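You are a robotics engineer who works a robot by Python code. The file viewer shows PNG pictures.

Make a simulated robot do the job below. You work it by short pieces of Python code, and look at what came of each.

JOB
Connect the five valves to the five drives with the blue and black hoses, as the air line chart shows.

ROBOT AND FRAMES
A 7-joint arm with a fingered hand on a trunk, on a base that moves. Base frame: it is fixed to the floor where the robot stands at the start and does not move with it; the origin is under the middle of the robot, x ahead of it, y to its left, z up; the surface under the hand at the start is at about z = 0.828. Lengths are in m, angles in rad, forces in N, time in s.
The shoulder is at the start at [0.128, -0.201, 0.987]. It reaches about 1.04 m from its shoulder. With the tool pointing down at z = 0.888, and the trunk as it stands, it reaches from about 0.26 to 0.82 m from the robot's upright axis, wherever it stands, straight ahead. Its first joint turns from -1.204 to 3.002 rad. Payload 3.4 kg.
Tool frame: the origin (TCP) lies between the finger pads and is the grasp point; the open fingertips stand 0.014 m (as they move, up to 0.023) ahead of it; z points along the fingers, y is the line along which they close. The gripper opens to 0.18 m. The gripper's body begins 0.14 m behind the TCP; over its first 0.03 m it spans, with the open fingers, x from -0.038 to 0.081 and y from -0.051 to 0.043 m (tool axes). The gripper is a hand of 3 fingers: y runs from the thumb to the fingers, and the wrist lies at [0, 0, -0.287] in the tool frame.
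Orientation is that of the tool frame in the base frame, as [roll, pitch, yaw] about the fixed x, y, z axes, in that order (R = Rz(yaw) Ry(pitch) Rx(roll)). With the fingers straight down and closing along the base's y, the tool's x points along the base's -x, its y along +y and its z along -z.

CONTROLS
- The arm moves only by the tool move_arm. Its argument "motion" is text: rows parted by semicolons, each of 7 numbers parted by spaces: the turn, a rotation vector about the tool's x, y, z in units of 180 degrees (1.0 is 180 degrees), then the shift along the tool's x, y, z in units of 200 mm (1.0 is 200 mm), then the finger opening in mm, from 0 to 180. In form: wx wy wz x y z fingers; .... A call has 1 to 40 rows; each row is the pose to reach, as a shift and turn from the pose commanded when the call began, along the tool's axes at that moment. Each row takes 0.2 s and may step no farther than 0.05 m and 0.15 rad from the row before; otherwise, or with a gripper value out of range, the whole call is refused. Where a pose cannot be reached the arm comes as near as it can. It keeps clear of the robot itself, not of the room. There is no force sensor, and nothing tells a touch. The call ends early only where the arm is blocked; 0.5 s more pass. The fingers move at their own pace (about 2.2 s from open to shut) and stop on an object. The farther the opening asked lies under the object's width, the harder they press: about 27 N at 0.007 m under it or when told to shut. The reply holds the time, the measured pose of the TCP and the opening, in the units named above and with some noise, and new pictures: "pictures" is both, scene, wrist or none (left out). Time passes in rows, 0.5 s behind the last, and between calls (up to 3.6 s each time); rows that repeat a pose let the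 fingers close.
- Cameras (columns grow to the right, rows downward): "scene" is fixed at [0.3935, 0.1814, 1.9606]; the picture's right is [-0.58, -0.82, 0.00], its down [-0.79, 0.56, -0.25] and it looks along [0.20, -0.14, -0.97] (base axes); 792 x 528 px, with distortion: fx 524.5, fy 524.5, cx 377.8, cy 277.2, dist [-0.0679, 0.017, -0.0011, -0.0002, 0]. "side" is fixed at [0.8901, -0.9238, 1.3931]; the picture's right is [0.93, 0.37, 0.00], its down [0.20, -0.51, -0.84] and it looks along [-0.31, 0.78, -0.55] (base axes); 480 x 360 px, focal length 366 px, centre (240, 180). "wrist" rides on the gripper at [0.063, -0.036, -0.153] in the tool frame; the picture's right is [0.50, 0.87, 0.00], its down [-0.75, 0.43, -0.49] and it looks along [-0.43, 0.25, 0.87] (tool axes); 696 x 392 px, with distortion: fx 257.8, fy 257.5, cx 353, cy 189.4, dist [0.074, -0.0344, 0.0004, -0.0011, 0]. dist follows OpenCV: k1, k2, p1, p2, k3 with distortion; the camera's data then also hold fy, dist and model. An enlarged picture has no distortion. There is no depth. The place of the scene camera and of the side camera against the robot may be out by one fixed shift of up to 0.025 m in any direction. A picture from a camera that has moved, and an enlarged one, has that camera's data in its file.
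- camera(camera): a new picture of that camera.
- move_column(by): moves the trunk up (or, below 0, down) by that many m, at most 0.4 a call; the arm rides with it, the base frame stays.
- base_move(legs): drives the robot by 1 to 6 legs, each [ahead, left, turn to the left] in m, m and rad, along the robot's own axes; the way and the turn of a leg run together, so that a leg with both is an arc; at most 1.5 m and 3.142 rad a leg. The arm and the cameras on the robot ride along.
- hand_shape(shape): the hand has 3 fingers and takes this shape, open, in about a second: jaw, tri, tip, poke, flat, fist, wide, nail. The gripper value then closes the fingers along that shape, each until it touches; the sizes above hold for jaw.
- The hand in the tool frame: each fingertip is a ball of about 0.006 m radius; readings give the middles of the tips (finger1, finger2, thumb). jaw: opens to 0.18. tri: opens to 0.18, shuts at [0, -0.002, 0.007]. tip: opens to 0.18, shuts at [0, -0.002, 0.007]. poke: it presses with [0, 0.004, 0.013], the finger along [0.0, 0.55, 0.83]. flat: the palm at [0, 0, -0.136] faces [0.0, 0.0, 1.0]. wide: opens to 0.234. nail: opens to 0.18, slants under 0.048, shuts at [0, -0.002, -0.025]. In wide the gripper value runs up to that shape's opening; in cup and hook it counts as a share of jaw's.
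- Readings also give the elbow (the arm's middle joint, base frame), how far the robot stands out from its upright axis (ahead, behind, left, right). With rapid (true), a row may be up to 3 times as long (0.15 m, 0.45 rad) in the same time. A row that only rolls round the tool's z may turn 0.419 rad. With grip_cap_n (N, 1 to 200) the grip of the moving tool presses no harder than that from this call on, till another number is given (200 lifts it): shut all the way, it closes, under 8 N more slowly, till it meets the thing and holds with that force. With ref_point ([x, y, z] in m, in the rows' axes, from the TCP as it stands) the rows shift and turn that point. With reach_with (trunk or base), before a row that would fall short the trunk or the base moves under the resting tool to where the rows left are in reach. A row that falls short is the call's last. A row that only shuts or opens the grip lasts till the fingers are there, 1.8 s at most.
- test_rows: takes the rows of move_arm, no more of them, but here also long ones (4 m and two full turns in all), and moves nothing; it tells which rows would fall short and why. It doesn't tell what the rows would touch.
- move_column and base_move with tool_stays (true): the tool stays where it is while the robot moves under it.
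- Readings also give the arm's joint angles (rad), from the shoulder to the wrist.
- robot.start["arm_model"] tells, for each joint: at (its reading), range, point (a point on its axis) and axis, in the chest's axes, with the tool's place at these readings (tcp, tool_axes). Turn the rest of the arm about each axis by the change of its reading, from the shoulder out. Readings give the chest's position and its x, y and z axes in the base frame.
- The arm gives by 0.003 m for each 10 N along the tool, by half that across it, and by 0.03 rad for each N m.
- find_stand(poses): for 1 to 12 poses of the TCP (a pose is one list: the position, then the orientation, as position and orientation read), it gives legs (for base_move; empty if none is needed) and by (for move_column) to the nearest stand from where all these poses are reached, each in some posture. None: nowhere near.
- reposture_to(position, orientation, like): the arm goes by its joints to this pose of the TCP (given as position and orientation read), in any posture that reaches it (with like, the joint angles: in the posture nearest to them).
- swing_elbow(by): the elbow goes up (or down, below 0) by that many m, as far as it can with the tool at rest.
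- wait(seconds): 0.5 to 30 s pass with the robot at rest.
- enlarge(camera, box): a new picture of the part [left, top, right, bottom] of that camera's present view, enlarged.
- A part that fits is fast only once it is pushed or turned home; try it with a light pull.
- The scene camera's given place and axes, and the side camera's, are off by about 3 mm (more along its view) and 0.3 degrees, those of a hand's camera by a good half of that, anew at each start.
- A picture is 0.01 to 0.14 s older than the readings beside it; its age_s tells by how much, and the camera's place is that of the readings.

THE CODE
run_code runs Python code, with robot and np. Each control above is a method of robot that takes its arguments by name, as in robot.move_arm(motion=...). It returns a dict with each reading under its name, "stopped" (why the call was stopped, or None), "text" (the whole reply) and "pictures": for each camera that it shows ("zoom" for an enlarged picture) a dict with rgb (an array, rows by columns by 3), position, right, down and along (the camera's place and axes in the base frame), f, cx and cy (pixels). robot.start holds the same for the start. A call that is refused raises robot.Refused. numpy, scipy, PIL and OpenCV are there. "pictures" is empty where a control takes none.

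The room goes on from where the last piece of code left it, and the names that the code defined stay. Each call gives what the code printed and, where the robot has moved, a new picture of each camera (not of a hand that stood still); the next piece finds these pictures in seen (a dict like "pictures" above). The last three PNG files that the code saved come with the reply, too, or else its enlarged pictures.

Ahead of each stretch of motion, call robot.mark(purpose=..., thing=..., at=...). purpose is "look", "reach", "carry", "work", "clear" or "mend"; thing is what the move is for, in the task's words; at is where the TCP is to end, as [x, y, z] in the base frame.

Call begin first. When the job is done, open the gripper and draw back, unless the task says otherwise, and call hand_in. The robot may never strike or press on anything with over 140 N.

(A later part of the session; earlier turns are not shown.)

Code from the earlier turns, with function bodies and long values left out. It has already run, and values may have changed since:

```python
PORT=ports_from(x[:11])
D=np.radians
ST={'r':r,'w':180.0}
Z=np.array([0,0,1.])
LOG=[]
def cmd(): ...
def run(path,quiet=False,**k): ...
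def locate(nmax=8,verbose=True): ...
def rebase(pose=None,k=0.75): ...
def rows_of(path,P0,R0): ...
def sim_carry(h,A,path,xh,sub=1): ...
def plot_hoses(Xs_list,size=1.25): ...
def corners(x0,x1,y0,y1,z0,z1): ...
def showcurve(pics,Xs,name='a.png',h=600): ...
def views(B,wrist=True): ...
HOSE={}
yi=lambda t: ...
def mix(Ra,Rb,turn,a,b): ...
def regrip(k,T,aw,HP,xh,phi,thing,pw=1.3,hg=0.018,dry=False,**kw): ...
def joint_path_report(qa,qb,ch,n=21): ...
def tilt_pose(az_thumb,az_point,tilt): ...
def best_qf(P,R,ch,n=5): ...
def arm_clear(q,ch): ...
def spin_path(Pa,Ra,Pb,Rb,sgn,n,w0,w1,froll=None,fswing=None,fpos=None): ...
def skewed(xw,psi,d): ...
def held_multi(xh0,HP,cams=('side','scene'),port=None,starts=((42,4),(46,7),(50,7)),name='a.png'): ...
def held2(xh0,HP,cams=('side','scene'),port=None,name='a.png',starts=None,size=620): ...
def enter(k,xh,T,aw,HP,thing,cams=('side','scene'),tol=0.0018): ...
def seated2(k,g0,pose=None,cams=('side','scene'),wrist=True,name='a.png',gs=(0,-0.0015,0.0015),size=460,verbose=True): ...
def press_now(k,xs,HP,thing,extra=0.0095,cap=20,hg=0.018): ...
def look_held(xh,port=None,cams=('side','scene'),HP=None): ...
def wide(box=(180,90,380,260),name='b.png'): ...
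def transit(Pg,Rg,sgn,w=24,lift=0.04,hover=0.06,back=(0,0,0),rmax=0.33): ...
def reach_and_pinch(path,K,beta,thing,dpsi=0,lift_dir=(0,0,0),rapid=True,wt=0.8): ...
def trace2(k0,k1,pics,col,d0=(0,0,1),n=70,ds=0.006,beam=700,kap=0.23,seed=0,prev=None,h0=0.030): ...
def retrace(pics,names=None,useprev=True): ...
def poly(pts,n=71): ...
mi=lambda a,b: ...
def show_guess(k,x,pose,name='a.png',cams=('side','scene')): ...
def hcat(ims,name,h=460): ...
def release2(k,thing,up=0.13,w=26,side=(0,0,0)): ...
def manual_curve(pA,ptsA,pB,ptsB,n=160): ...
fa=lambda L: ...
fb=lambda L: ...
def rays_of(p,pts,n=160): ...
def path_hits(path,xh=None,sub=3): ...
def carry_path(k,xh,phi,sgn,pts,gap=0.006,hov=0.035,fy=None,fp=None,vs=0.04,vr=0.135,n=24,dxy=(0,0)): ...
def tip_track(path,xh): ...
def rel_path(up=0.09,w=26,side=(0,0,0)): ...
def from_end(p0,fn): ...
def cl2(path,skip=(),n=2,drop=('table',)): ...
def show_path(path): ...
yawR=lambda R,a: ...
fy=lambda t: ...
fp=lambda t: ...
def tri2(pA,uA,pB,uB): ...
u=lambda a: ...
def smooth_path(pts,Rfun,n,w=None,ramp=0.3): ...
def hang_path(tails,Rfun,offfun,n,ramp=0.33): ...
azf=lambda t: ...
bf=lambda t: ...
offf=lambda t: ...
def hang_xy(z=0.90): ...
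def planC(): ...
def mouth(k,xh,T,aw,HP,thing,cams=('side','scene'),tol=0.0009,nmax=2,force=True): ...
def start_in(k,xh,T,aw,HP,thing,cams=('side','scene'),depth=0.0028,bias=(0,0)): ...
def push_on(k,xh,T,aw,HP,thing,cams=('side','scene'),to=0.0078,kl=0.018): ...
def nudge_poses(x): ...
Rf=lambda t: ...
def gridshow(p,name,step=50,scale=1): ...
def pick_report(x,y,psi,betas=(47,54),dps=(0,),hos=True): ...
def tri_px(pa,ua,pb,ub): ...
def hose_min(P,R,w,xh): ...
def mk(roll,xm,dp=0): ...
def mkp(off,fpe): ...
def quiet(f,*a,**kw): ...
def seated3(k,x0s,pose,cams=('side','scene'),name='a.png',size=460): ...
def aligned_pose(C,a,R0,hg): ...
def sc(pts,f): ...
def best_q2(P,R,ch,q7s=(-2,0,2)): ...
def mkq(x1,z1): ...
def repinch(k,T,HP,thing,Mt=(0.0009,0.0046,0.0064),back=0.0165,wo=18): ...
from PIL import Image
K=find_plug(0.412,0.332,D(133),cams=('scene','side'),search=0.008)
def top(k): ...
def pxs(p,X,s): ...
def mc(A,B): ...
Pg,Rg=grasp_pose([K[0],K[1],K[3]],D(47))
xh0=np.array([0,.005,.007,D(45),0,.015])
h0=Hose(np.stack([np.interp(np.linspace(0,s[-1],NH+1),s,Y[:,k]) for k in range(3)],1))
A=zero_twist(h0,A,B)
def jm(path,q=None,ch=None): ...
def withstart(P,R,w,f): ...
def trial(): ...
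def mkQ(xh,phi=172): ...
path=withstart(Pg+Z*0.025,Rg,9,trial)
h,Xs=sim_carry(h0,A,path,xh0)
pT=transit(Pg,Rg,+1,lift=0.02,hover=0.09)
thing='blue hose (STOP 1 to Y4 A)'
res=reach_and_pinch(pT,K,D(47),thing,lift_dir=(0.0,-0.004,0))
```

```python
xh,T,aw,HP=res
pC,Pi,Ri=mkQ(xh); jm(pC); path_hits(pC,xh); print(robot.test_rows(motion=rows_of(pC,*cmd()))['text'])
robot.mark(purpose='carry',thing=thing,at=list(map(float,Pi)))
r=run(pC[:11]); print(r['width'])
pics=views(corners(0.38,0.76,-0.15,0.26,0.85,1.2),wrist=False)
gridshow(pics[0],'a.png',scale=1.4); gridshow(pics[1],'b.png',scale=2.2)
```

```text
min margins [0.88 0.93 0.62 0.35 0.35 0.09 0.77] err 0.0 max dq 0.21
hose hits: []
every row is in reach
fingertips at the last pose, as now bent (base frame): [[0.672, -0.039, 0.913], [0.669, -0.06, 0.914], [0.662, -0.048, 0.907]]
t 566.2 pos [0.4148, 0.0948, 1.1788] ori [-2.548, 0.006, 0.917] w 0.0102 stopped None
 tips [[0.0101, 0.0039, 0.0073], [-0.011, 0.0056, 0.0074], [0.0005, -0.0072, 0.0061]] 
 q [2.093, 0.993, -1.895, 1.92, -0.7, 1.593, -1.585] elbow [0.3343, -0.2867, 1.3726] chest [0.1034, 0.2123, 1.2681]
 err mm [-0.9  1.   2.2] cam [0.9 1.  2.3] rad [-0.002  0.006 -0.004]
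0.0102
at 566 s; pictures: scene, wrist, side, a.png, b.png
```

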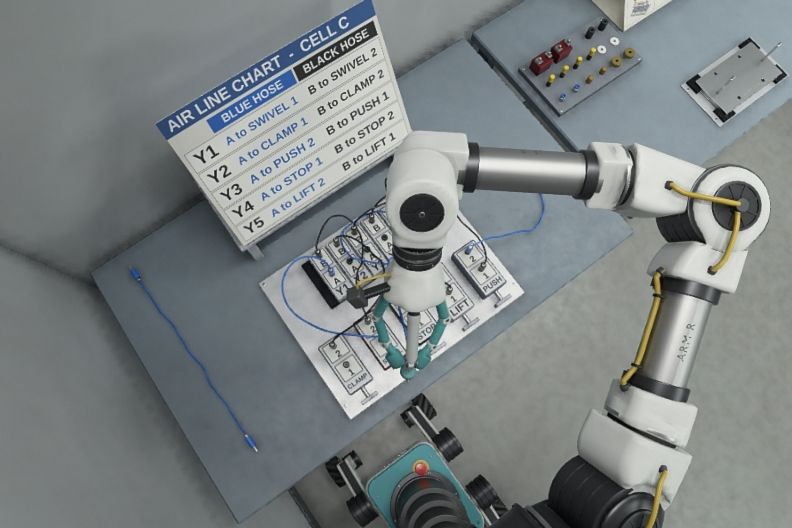

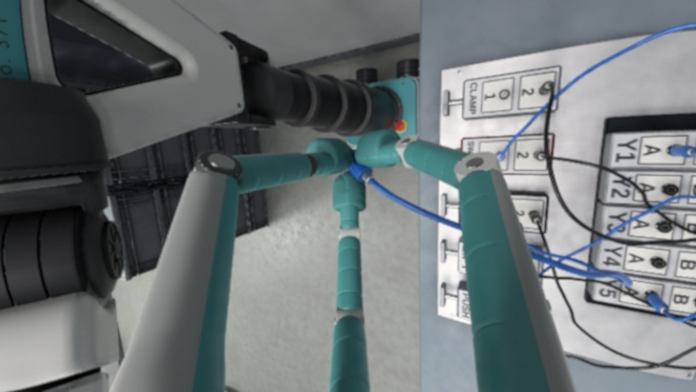

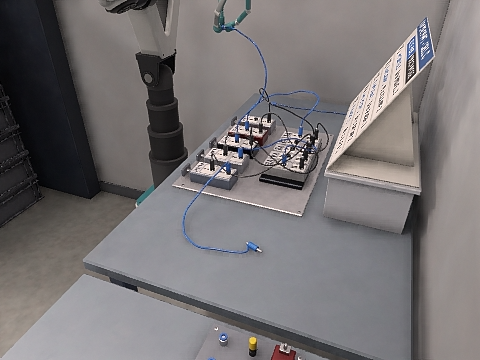

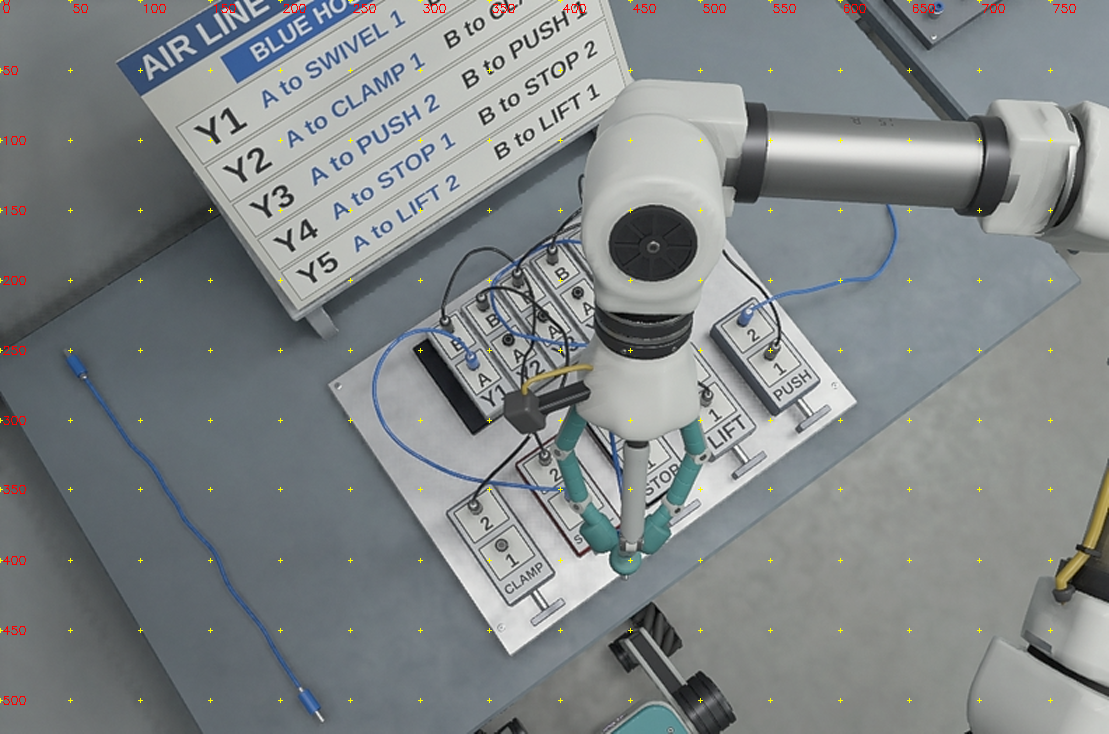

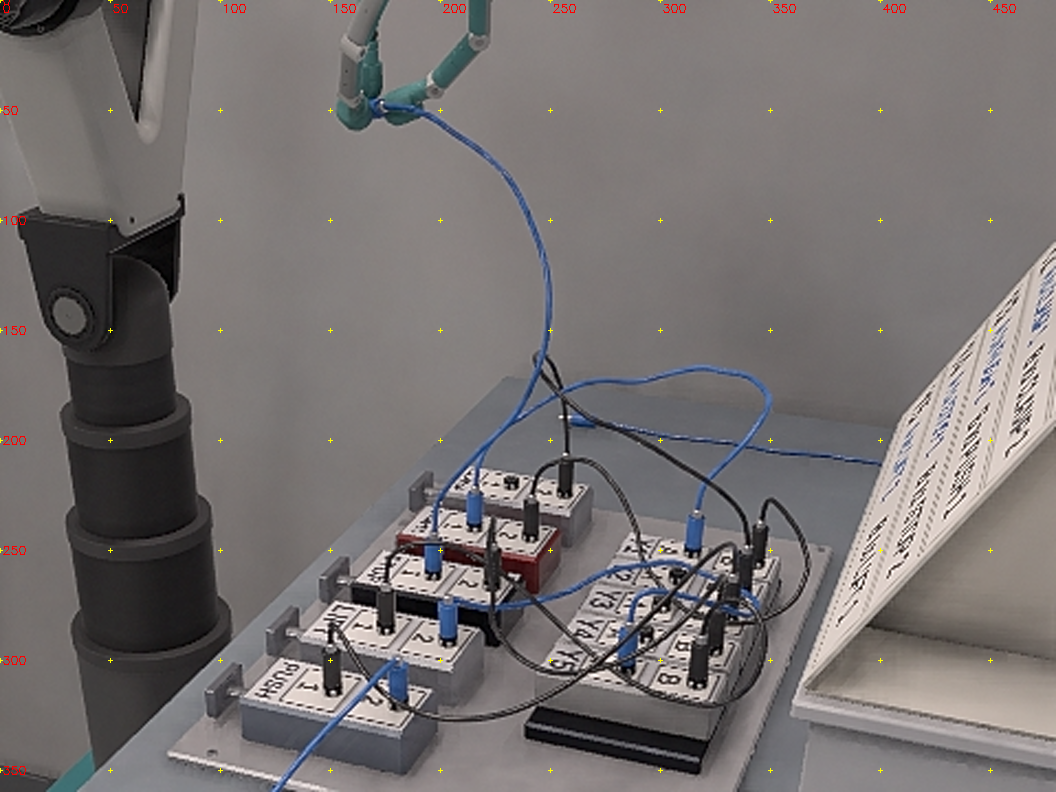

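```python
pics=views(corners(0.5,0.76,-0.13,0.2,0.85,1.02),wrist=True)
old=HOSE['k5'].copy()
try:
    retrace(pics,['k5'])
except Exception as e: print('ERR',e)
print(HOSE['k5'][::5].T)
showcurve(pics,[HOSE['k5'],old],'a.png',h=480)
```

```text
ERR 'k5'
[[0.544 0.541 0.535 0.525 0.517 0.518 0.527 0.545 0.571 0.601 0.63  0.66  0.688 0.709 0.72 ]
 [0.171 0.167 0.152 0.129 0.101 0.073 0.046 0.023 0.009 0.006 0.011 0.017 0.026 0.038 0.042]
 [0.903 0.932 0.957 0.973 0.98  0.971 0.972 0.969 0.964 0.962 0.964 0.962 0.954 0.937 0.91 ]]
at 568 s; pictures: none, as the robot has not moved
```

```python
gridshow(pics[0],'a.png',scale=1.4); gridshow(pics[1],'b.png',scale=2.2); gridshow(pics[2],'c.png',scale=1.6)
```

```text
at 568 s; pictures: a.png, b.png, c.png
```

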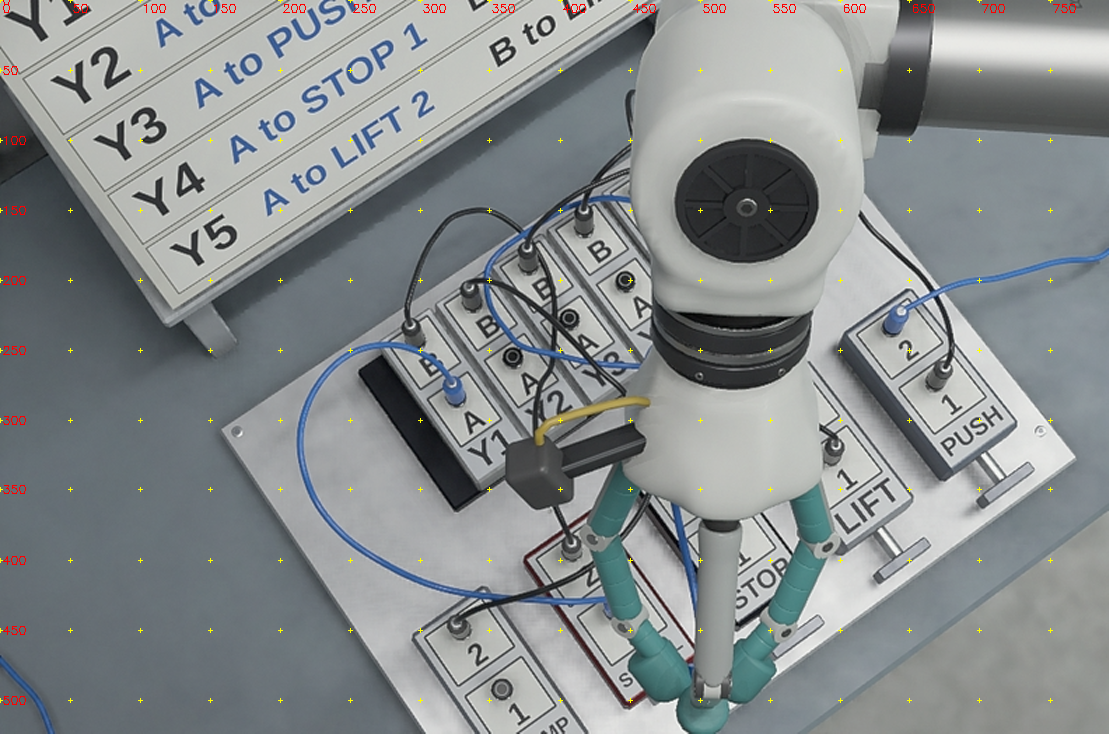

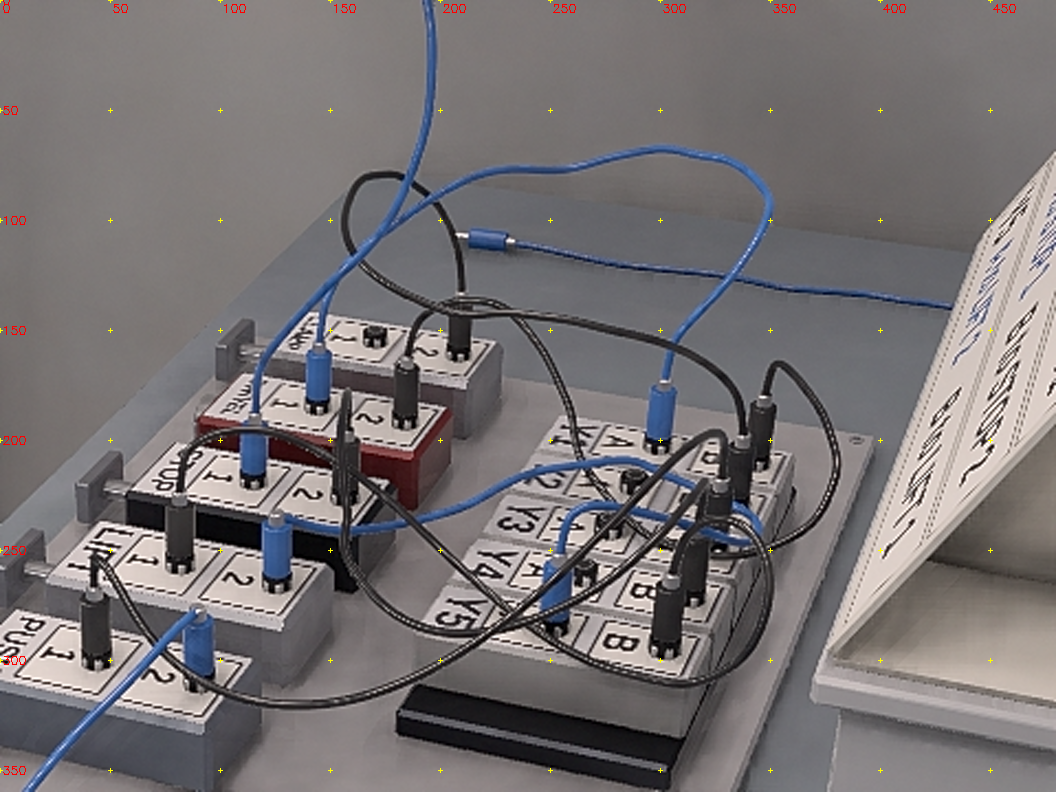

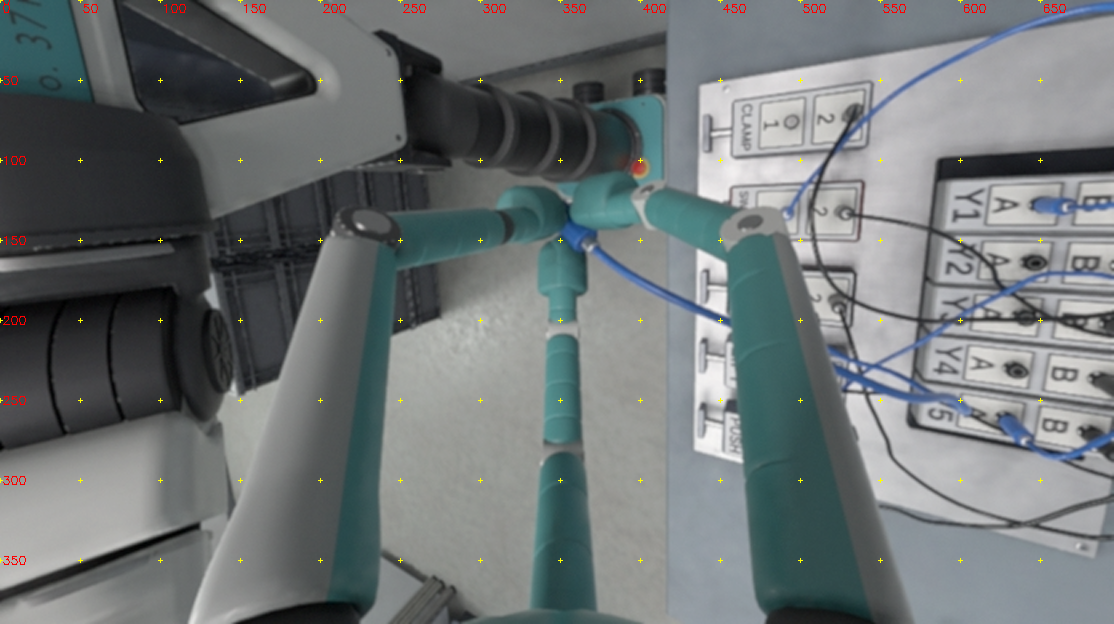

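```python
robot.mark(purpose='carry',thing=thing,at=list(map(float,Pi)))
r=run(pC[11:]); print(r['width'])
HP=locate()
xh,T,aw,_=look_held(xh,HP=HP)
print(np.round(1000*(T-PORT['Y4A']),1),aw)
```

```text
t 572.1 pos [0.6639, -0.0481, 0.9163] ori [2.398, 0.013, 1.415] w 0.01 stopped None
 tips [[0.0101, 0.0039, 0.0073], [-0.0112, 0.004, 0.0068], [0.0005, -0.0072, 0.0061]] 
 q [1.751, 1.063, -2.037, 2.154, -2.487, 1.143, -1.588] elbow [0.3374, -0.3011, 1.2883] chest [0.1027, 0.2123, 1.2706]
 err mm [-0.  -0.1  0.9] cam [0.7 1.3 0.8] rad [ 0.001  0.005 -0.004]
0.01
rings [('Y3A', [1.4, 0.8])] 
 corr [-0.8 -1.  -0.5] [-0.  0.  0.] res 0.2
in hand M [0.8 6.1 7.7] beta 42.7 side 1.2 back 16.7 shift [-0.   0.1  0.4] ['side', 'scene'] [(31, 29), (60, 41), (25, 24)] 
 tip [ 0.673 -0.049  0.884] axis [-0.001  0.008 -1.   ]
88 [0.7 6.2 7.9] beta 42.7 side 1.4 back 16.6 [0.  0.  0.2] [(30, 29), (60, 43), (27, 23)] [ 0.673 -0.049  0.884] [ 0.001  0.011 -1.   ]
84 [0.7 6.2 7.9] beta 42.9 side 1.4 back 16.7 [ 0.1 -0.   0.2] [(30, 27), (60, 42), (27, 23)] [ 0.673 -0.049  0.884] [-0.004  0.012 -1.   ]
83 [0.7 6.2 7.9] beta 43.2 side 1.4 back 16.7 [ 0.  -0.   0.2] [(30, 27), (60, 42), (27, 22)] [ 0.673 -0.049  0.884] [-0.009  0.012 -1.   ]
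[-0.4 -0.3  5.6] [ 0.001  0.011 -1.   ]
at 572 s; pictures: scene, wrist, side, a.png
```

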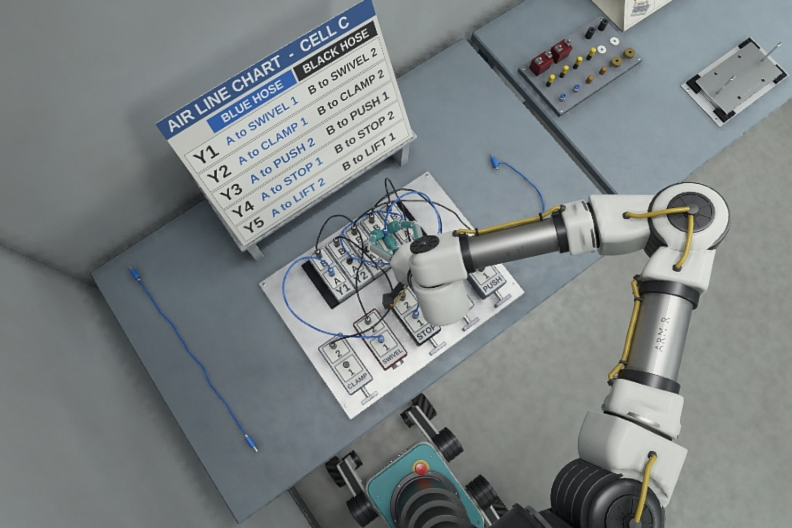

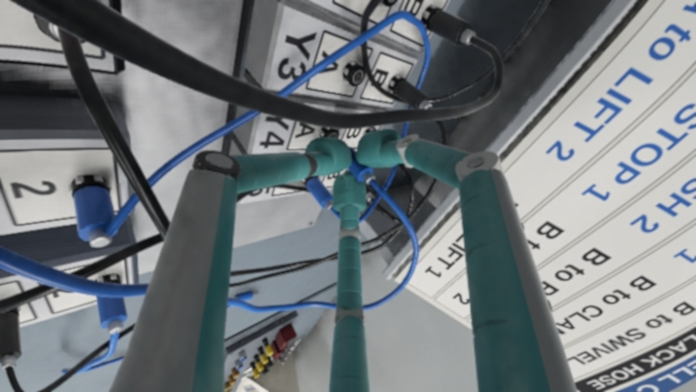

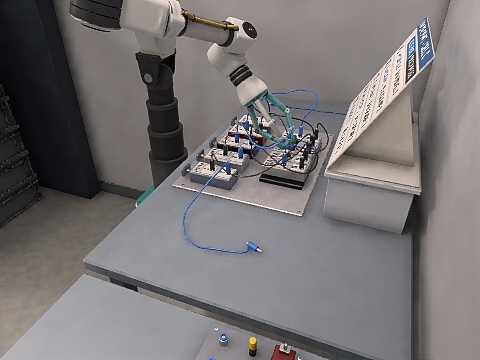

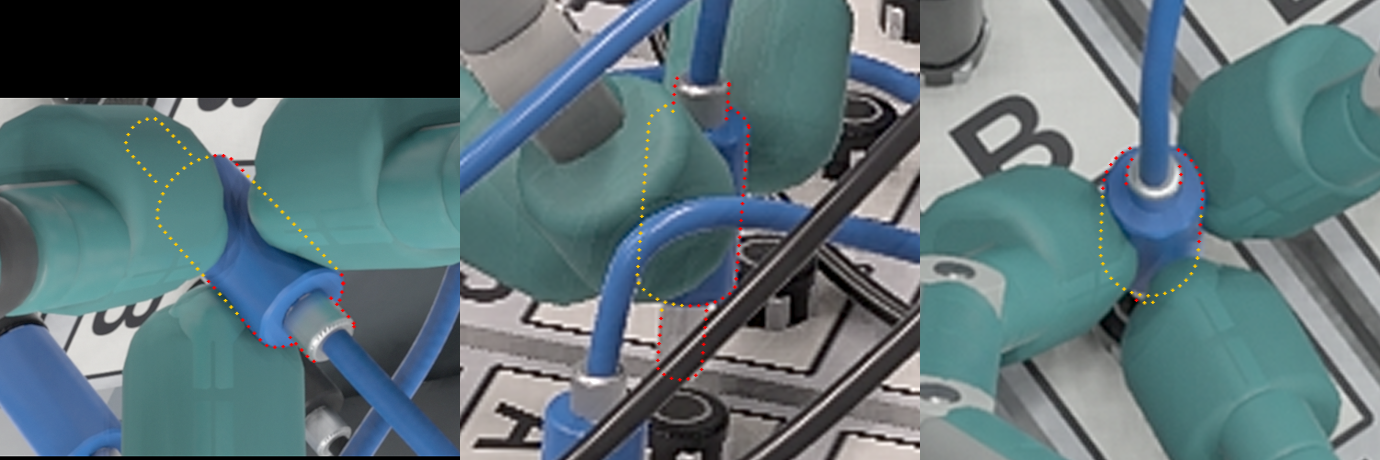

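```python
k='Y4A'
xh,T,aw,HP=mouth(k,xh,T,aw,HP,thing,cams=('side','scene'),nmax=1); print(ST['r']['width'])
```

```text
t 573.5 pos [0.6641, -0.0465, 0.9122] ori [2.394, 0.029, 1.417] w 0.0099 stopped None
 tips [[0.0101, 0.0039, 0.0073], [-0.0096, 0.0026, 0.0074], [-0.0001, -0.0063, 0.0052]] 
 q [1.74, 1.049, -2.037, 2.15, -2.501, 1.155, -1.58] elbow [0.3396, -0.3003, 1.2853] chest [0.1027, 0.2123, 1.2706]
 err mm [-0.2  0.9  1. ] cam [1.2 0.5 1.4] rad [-0.004  0.003 -0.002]
rings [('Y3A', [0.2, 0.9])] 
 corr [-0.2 -0.9  0. ] [-0.  0.  0.] res 0.1
80 [0.6 6.1 7.9] beta 41.1 side 1.4 back 16.8 [ 0.  -0.2  0.4] [(28, 25), (61, 45), (22, 17)] [ 0.675 -0.049  0.881] [ 0.03 -0.01 -1.  ]
78 [0.6 6.2 7.9] beta 41.1 side 1.5 back 16.8 [ 0.  -0.2  0.4] [(28, 24), (61, 44), (22, 18)] [ 0.675 -0.049  0.881] [ 0.029 -0.008 -1.   ]
74 [0.5 6.2 7.9] beta 41.1 side 1.1 back 16.8 [ 0.1 -0.2  0.4] [(28, 24), (61, 41), (19, 17)] [ 0.675 -0.049  0.881] [ 0.028 -0.014 -1.   ]
at mouth [ 1.81 -0.32  2.38] [ 0.03 -0.01 -1.  ]
0.0099
at 574 s; pictures: scene, wrist, side, a.png
```

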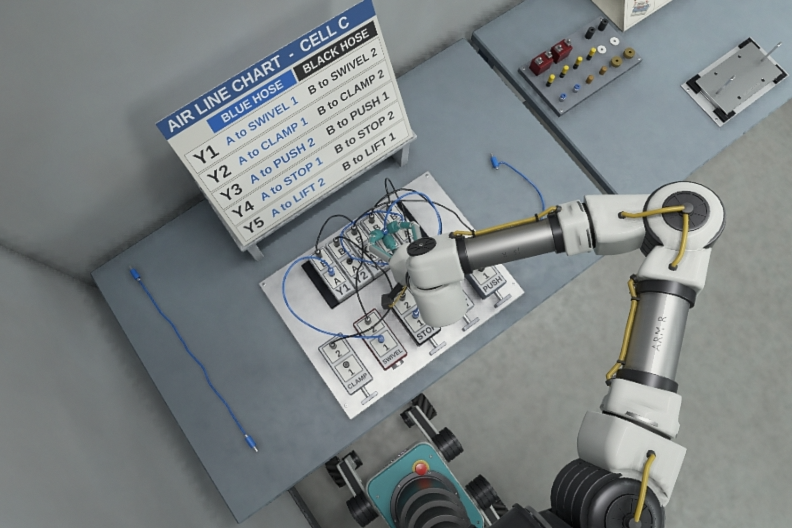

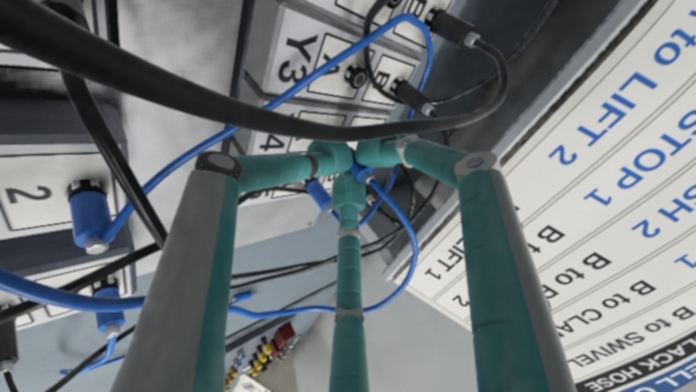

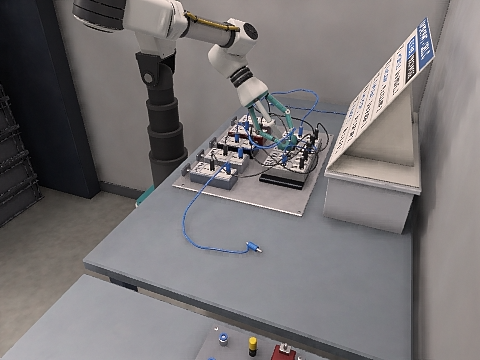

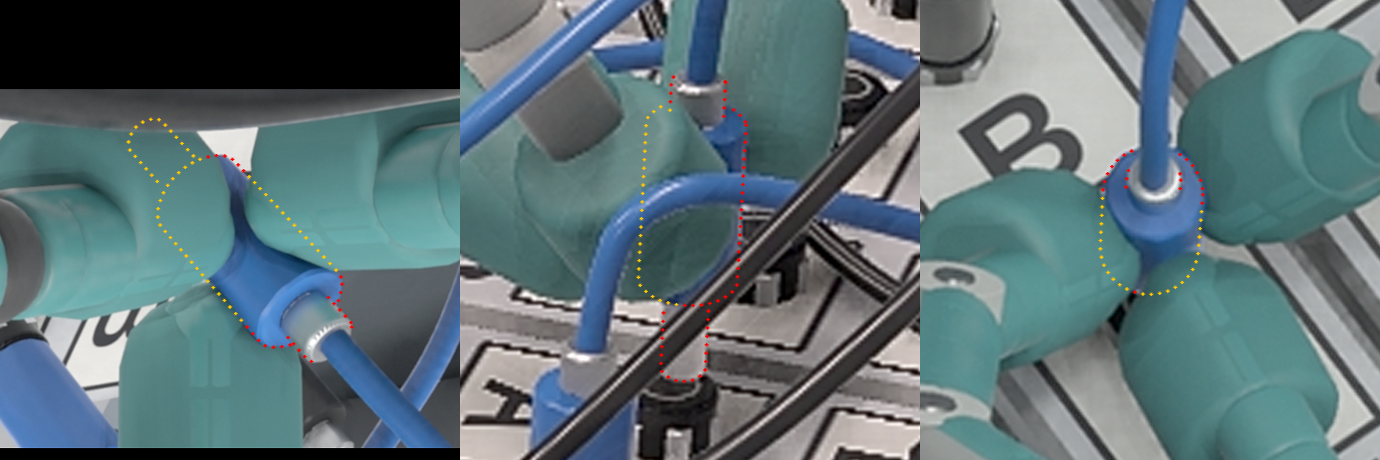

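```python
xh,T,aw,HP=start_in(k,xh,T,aw,HP,thing,depth=0.003,bias=(-0.0004,0)); print(ST['r']['width'])
```

```text
t 574.7 pos [0.6615, -0.0479, 0.9071] ori [2.393, 0.026, 1.415] w 0.0095 stopped None
 tips [[0.0108, 0.0052, 0.0081], [-0.0115, 0.0065, 0.0072], [-0.0002, -0.0098, 0.0075]] 
 q [1.728, 1.049, -2.039, 2.154, -2.519, 1.155, -1.569] elbow [0.3404, -0.2997, 1.2846] chest [0.1026, 0.2124, 1.2706]
 err mm [-1.4 -0.9  1.3] cam [-0.8 -0.1  1.2] rad [-0.002  0.002 -0.004]
rings [('Y3A', [0.3, 0.2])] 
 corr [-0.1 -0.2 -0.1] [-0.  0.  0.] res 0.0
32 [1.  6.1 7.8] beta 39.4 side -0.6 back 16.5 [0.8 0.3 0.2] [(43, 16), (40, 21), (32, 14)] [ 0.673 -0.05   0.876] [ 0.054 -0.045 -0.998]
24 [0.7 6.2 8.1] beta 43.3 side -0.4 back 17.7 [0.5 0.1 0.5] [(40, 16), (36, 12), (31, 15)] [ 0.671 -0.05   0.874] [-0.012 -0.031 -0.999]
23 [0.5 6.3 7.9] beta 37.2 side 0.7 back 16.6 [-0.3 -0.7 -0. ] [(42, 17), (33, 14), (30, 11)] [ 0.674 -0.05   0.876] [ 0.096 -0.029 -0.995]
started [-0.36 -0.79 -2.47] [ 0.054 -0.045 -0.998]
0.0095
at 575 s; pictures: scene, wrist, side, a.png
```

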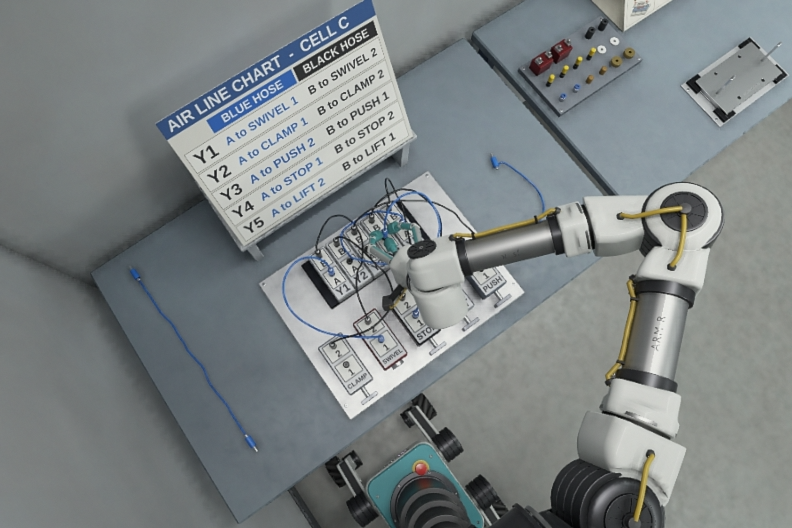

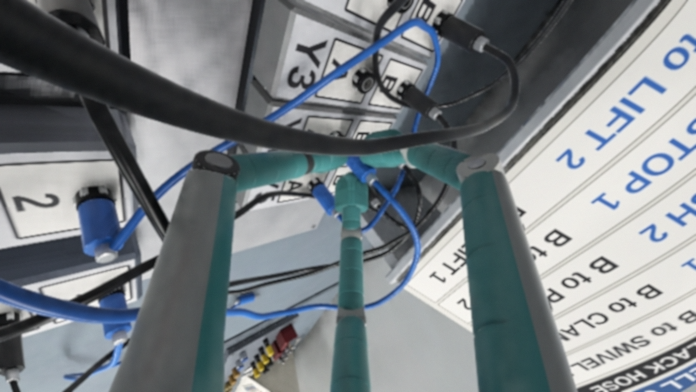

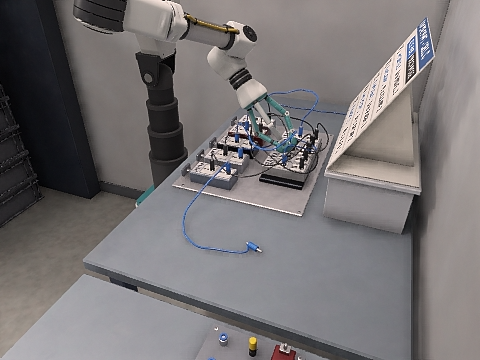

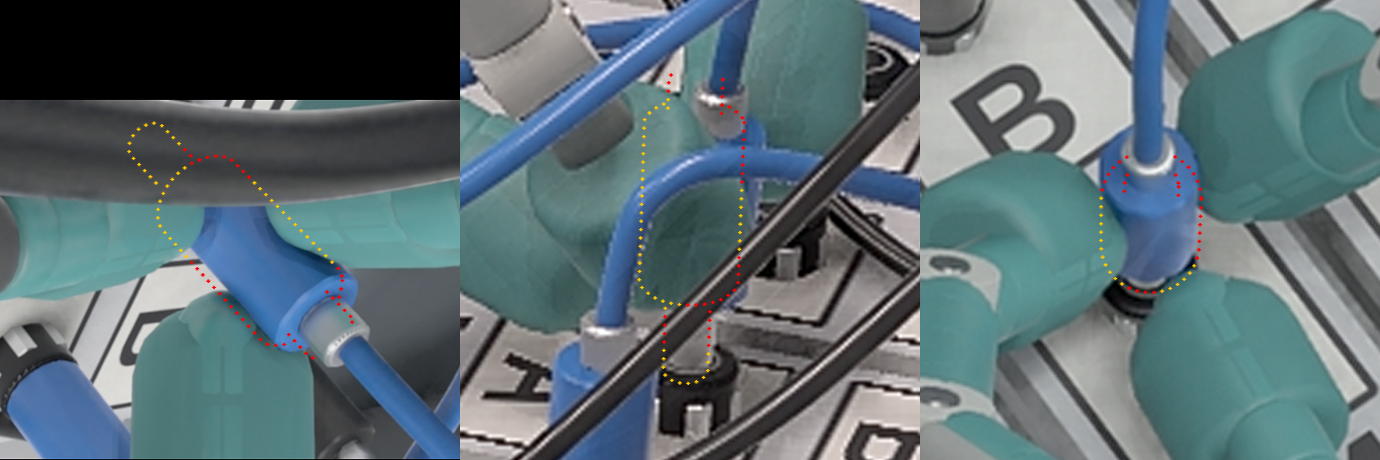

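```python
x2,T2,aw2,_=held2(np.array([0.0008,0.0078,0.0102,D(47),0,0.0165]),HP,cams=('side','scene'),starts=16,size=460,port=k)
print(np.round(1000*(T2-PORT[k]),2),aw2)
```

```text
70 [ 0.5  8.4 10.3] beta 47.1 side 3.9 back 16.0 [ 0.4 -0.7  0.6] [(42, 30), (47, 25), (36, 28)] [ 0.673 -0.048  0.876] [-0.065  0.052 -0.996]
70 [ 0.5  8.4 10.3] beta 46.9 side 3.8 back 15.9 [ 0.4 -0.6  0.6] [(42, 29), (47, 26), (36, 28)] [ 0.673 -0.048  0.876] [-0.063  0.051 -0.997]
68 [ 0.5  8.4 10.3] beta 46.7 side 3.8 back 15.9 [ 0.4 -0.6  0.6] [(42, 29), (46, 21), (36, 31)] [ 0.673 -0.048  0.876] [-0.059  0.049 -0.997]
[-0.77  0.82 -2.66] [-0.065  0.052 -0.996]
at 575 s; pictures: a.png
```

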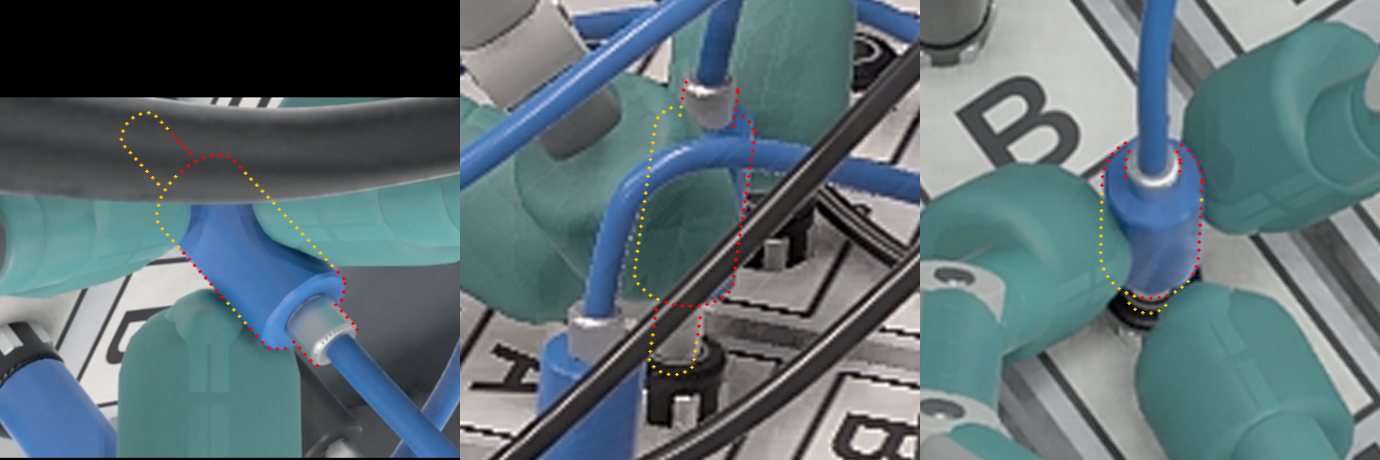

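```python
xh,T,aw=x2,T2,aw2
Pc,Rc=cmd(); ST['free_off']=(HP[0]-Pc,HP[1]@Rc.T)
path=[(Pc+np.r_[0.0001*i,0.00025*i,-0.0013*i],Rc,9) for i in (1,2,3)]
robot.mark(purpose='work',thing=thing,at=list(map(float,path[-1][0])))
run(path); HP=locate()
xh,T,aw,_=held2(xh,HP,cams=('side','scene'),starts=16,size=460,port=k)
print(np.round(1000*(T-PORT[k]),2),aw)
```

```text
t 576.0 pos [0.6628, -0.0469, 0.9034] ori [2.393, 0.026, 1.415] w 0.01 stopped None
 tips [[0.0108, 0.0064, 0.0074], [-0.01, 0.0061, 0.007], [0.0003, -0.0112, 0.0072]] 
 q [1.724, 1.037, -2.054, 2.145, -2.531, 1.15, -1.552] elbow [0.345, -0.2995, 1.2869] chest [0.1016, 0.2129, 1.2735]
 err mm [-0.4 -0.6  1.5] cam [ 0.1 -1.2  1.9] rad [-0.002  0.002 -0.004]
rings [('Y3A', [0.1, -0.2])] 
 corr [-0.   0.1 -0.1] [-0.  0.  0.] res 0.0
66 [1.  7.8 9.8] beta 46.8 side 0.6 back 14.8 [ 0.  -0.1  0.1] [(40, 24), (43, 24), (35, 30)] [ 0.673 -0.049  0.874] [-0.069 -0.004 -0.998]
56 [ 0.7  8.5 10. ] beta 47.9 side 1.3 back 14.7 [ 0.1 -1.1  0.9] [(41, 31), (43, 14), (32, 25)] [ 0.673 -0.048  0.874] [-0.087  0.01  -0.996]
45 [ 0.6  8.2 10.5] beta 47.8 side 0.9 back 17.2 [0.1 0.3 0. ] [(31, 18), (44, 18), (30, 23)] [ 0.673 -0.049  0.871] [-0.086  0.002 -0.996]
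[-0.16  0.3  -4.71] [-0.069 -0.004 -0.998]
at 576 s; pictures: scene, wrist, side, a.png
```

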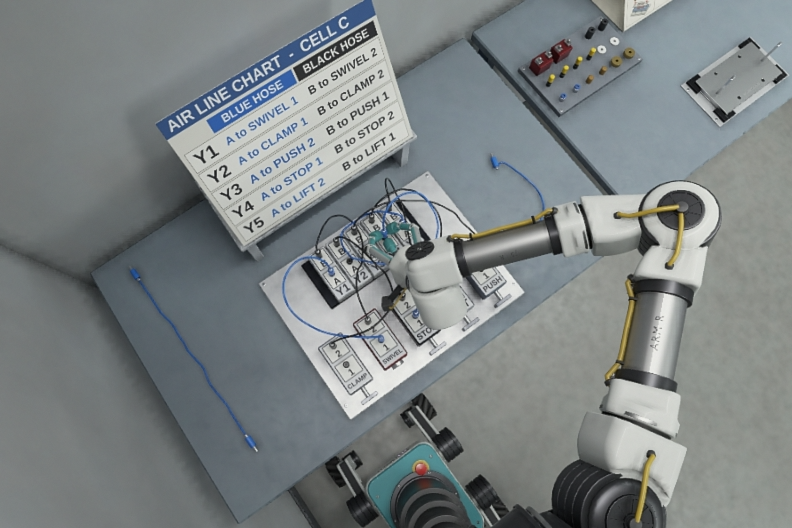

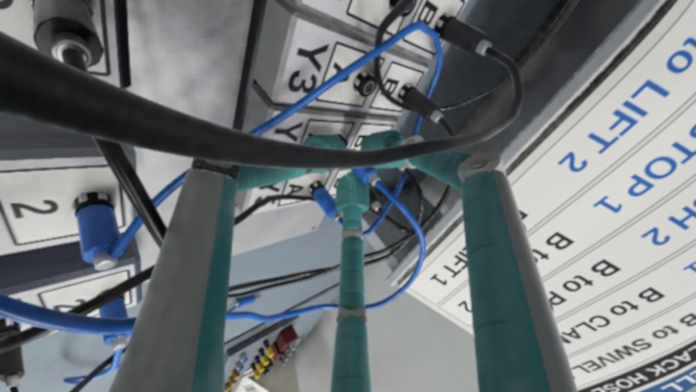

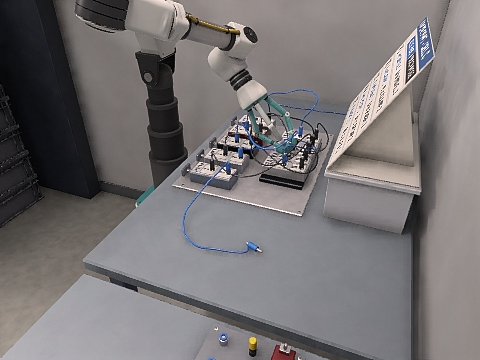

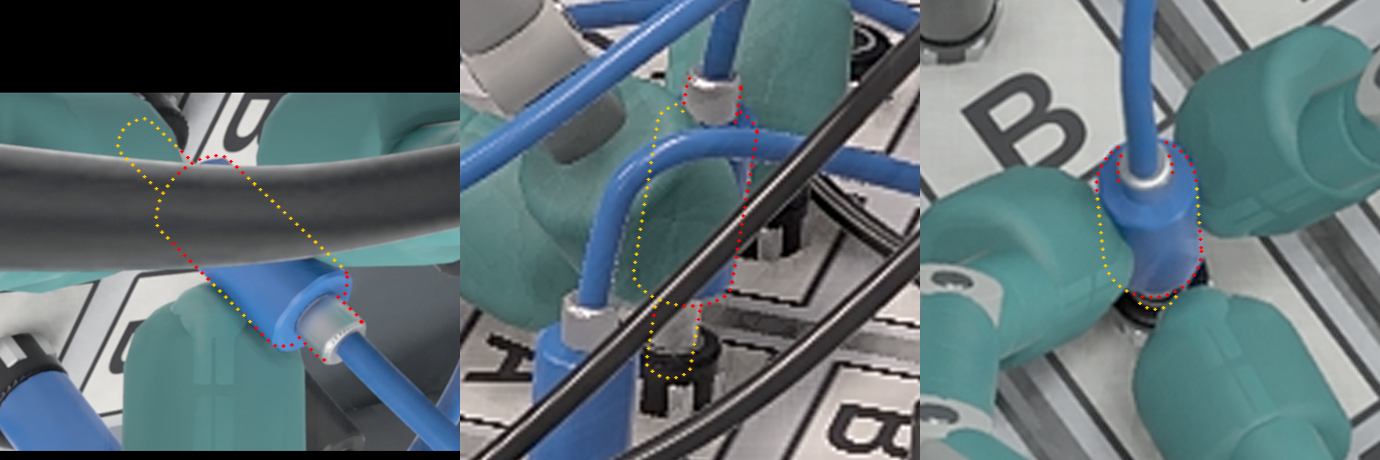

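```python
xh,T,aw,HP=repinch(k,T,HP,thing,Mt=(0.0009,0.0037,0.0056),wo=18)
print(np.round(1000*(T-PORT[k]),2),aw,ST['r']['width'])
xh,T,aw,_=held2(xh,HP,cams=('side','scene'),starts=14,size=460,port=k); print(np.round(1000*(T-PORT[k]),2),aw)
```

```text
shift [ 5.1 -1.3  1.8] actual [ 4.  -1.2  1.3]
t 577.4 pos [0.668, -0.0477, 0.9043] ori [2.395, 0.027, 1.414] w 0.0151 stopped None
 tips [[0.0095, 0.0049, 0.0054], [-0.0115, 0.0052, 0.0061], [0.0004, -0.0095, 0.0063]] 
 q [1.728, 1.033, -2.051, 2.129, -2.519, 1.138, -1.564] elbow [0.3436, -0.298, 1.2889] chest [0.102, 0.2128, 1.2735]
 err mm [-0.3 -0.1  0.6] cam [ 2.  -0.1  0.8] rad [-0.002  0.004 -0.005]
rings [('Y3A', [0.5, 0.3])] 
 corr [-0.3 -0.3 -0.2] [-0.  0.  0.] res 0.1
30 [1.4 4.5 5.7] beta 48.1 side 0.7 back 15.9 [-0.2 -0.3  0.1] [(36, 26), (17, 9)] [ 0.673 -0.048  0.874] [-0.094 -0.001 -0.996]
29 [1.3 4.3 6.1] beta 39.7 side -3.1 back 18.1 [-0.1 -0.2  0.1] [(34, 21), (25, 15)] [ 0.677 -0.051  0.871] [ 0.041 -0.088 -0.995]
29 [1.2 4.6 6.1] beta 46.7 side -0.4 back 17.6 [ 0.  -0.  -0.3] [(35, 25), (17, 9)] [ 0.674 -0.049  0.872] [-0.072 -0.023 -0.997]
[-0.43  0.47 -4.5 ] [-0.094 -0.001 -0.996] 0.0151
59 [1.4 4.7 5.6] beta 50.1 side 1.6 back 15.1 [-0.3  0.5  0.2] [(38, 33), (23, 8), (29, 25)] [ 0.672 -0.048  0.875] [-0.125  0.021 -0.992]
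59 [1.1 5.2 5.8] beta 50.0 side 1.4 back 15.5 [-0.2  0.1  0.2] [(38, 30), (22, 12), (30, 24)] [ 0.673 -0.048  0.875] [-0.124  0.018 -0.992]
58 [1.4 4.6 5.5] beta 51.5 side 2.3 back 15.0 [-0.3  0.5  0. ] [(38, 32), (23, 12), (29, 21)] [ 0.672 -0.047  0.875] [-0.147  0.037 -0.988]
[-0.86  0.97 -3.13] [-0.125  0.021 -0.992]
at 577 s; pictures: scene, wrist, side, a.png
```

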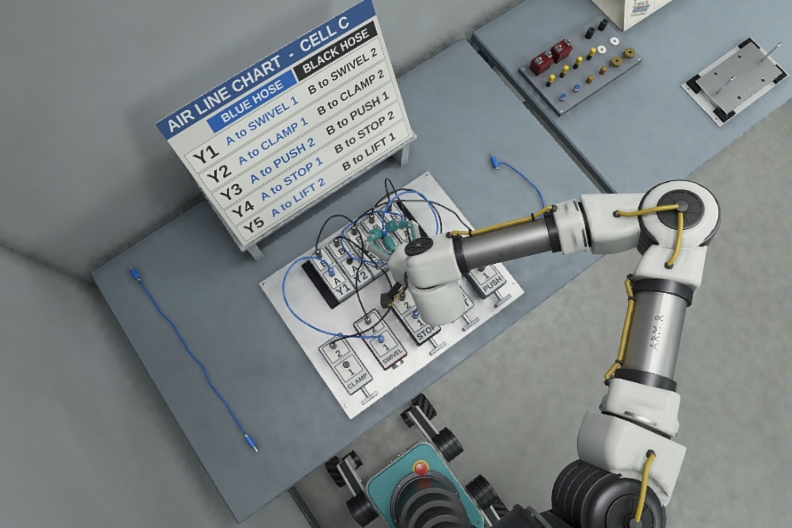

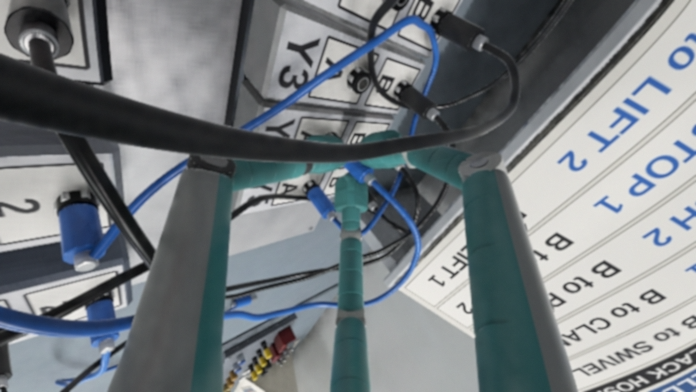

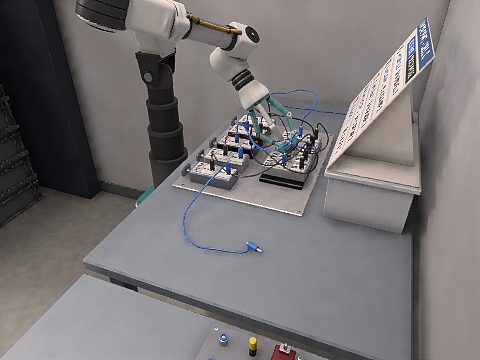

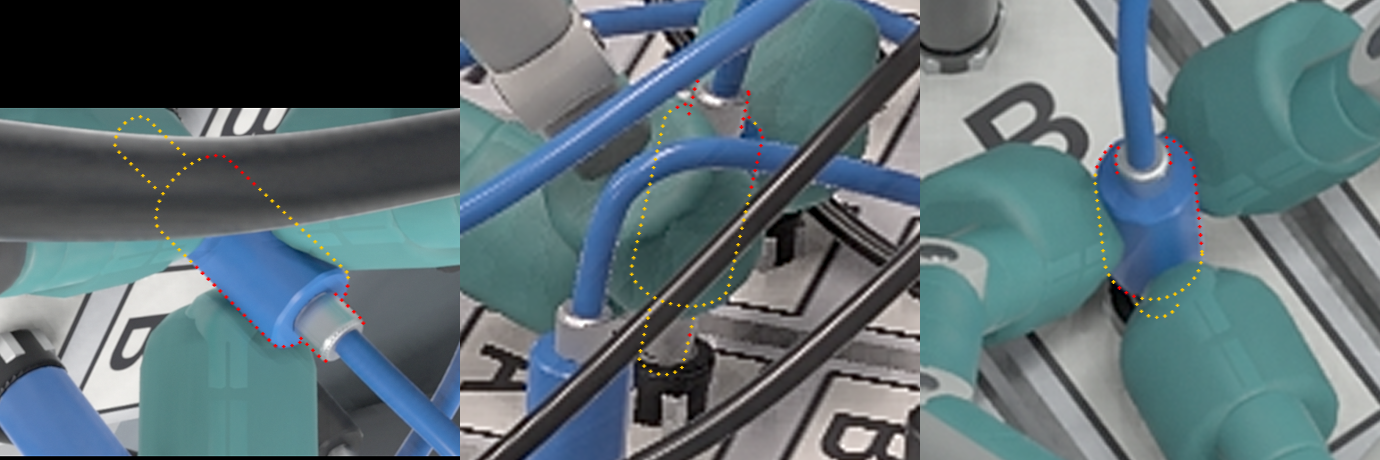

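```python
Pc,Rc=cmd(); ST['free_off']=(HP[0]-Pc,HP[1]@Rc.T); w=ST['w']
path=[(Pc+np.array(d),Rc,w) for d in ((-0.0014,0.0001,-0.0008),(-0.002,0.0002,-0.003),(-0.002,0.0002,-0.0053))]
robot.mark(purpose='work',thing=thing,at=list(map(float,path[-1][0])))
run(path); HP=locate()
xh[3]=D(45)
xh,T,aw,_=held2(xh,HP,cams=('side','scene'),starts=14,size=460,port=k); print(np.round(1000*(T-PORT[k]),2),aw)
pics=views(corners(0.5,0.76,-0.2,0.1,0.85,1.0),wrist=False)
gridshow(pics[0],'b.png',scale=1.4); gridshow(pics[1],'c.png',scale=2.2)
```

```text
t 578.5 pos [0.6664, -0.0465, 0.9011] ori [2.39, 0.026, 1.419] w 0.0141 stopped None
 tips [[0.0099, 0.0073, 0.0072], [-0.011, 0.007, 0.0068], [0.0002, -0.0092, 0.0061]] 
 q [1.717, 1.031, -2.051, 2.129, -2.534, 1.14, -1.555] elbow [0.3446, -0.295, 1.2875] chest [0.1012, 0.2133, 1.2735]
 err mm [0.1 0.9 2.7] cam [2.1 1.5 2.5] rad [-0.002 -0.001  0.   ]
rings [('Y3A', [-0.0, 1.6])] 
 corr [-0.2 -1.5  0.2] [-0.  0.  0.] res 0.1
48 [1.  5.4 6.1] beta 50.2 side 0.4 back 16.5 [ 0.  -0.7 -0. ] [(40, 28), (12, 10), (30, 18)] [ 0.671 -0.048  0.871] [-0.126 -0.001 -0.992]
34 [1.5 4.3 5.5] beta 50.3 side 0.1 back 15.3 [-0.   0.5 -0.8] [(40, 22), (19, 8), (31, 17)] [ 0.671 -0.048  0.873] [-0.128 -0.005 -0.992]
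31 [0.9 6.  6.2] beta 45.5 side -1.8 back 16.3 [-0.2 -0.3  0. ] [(40, 24), (14, 6), (28, 13)] [ 0.674 -0.05   0.872] [-0.051 -0.051 -0.997]
[-1.85  0.81 -7.45] [-0.126 -0.001 -0.992]
at 579 s; pictures: scene, wrist, side, a.png, b.png, c.png
```

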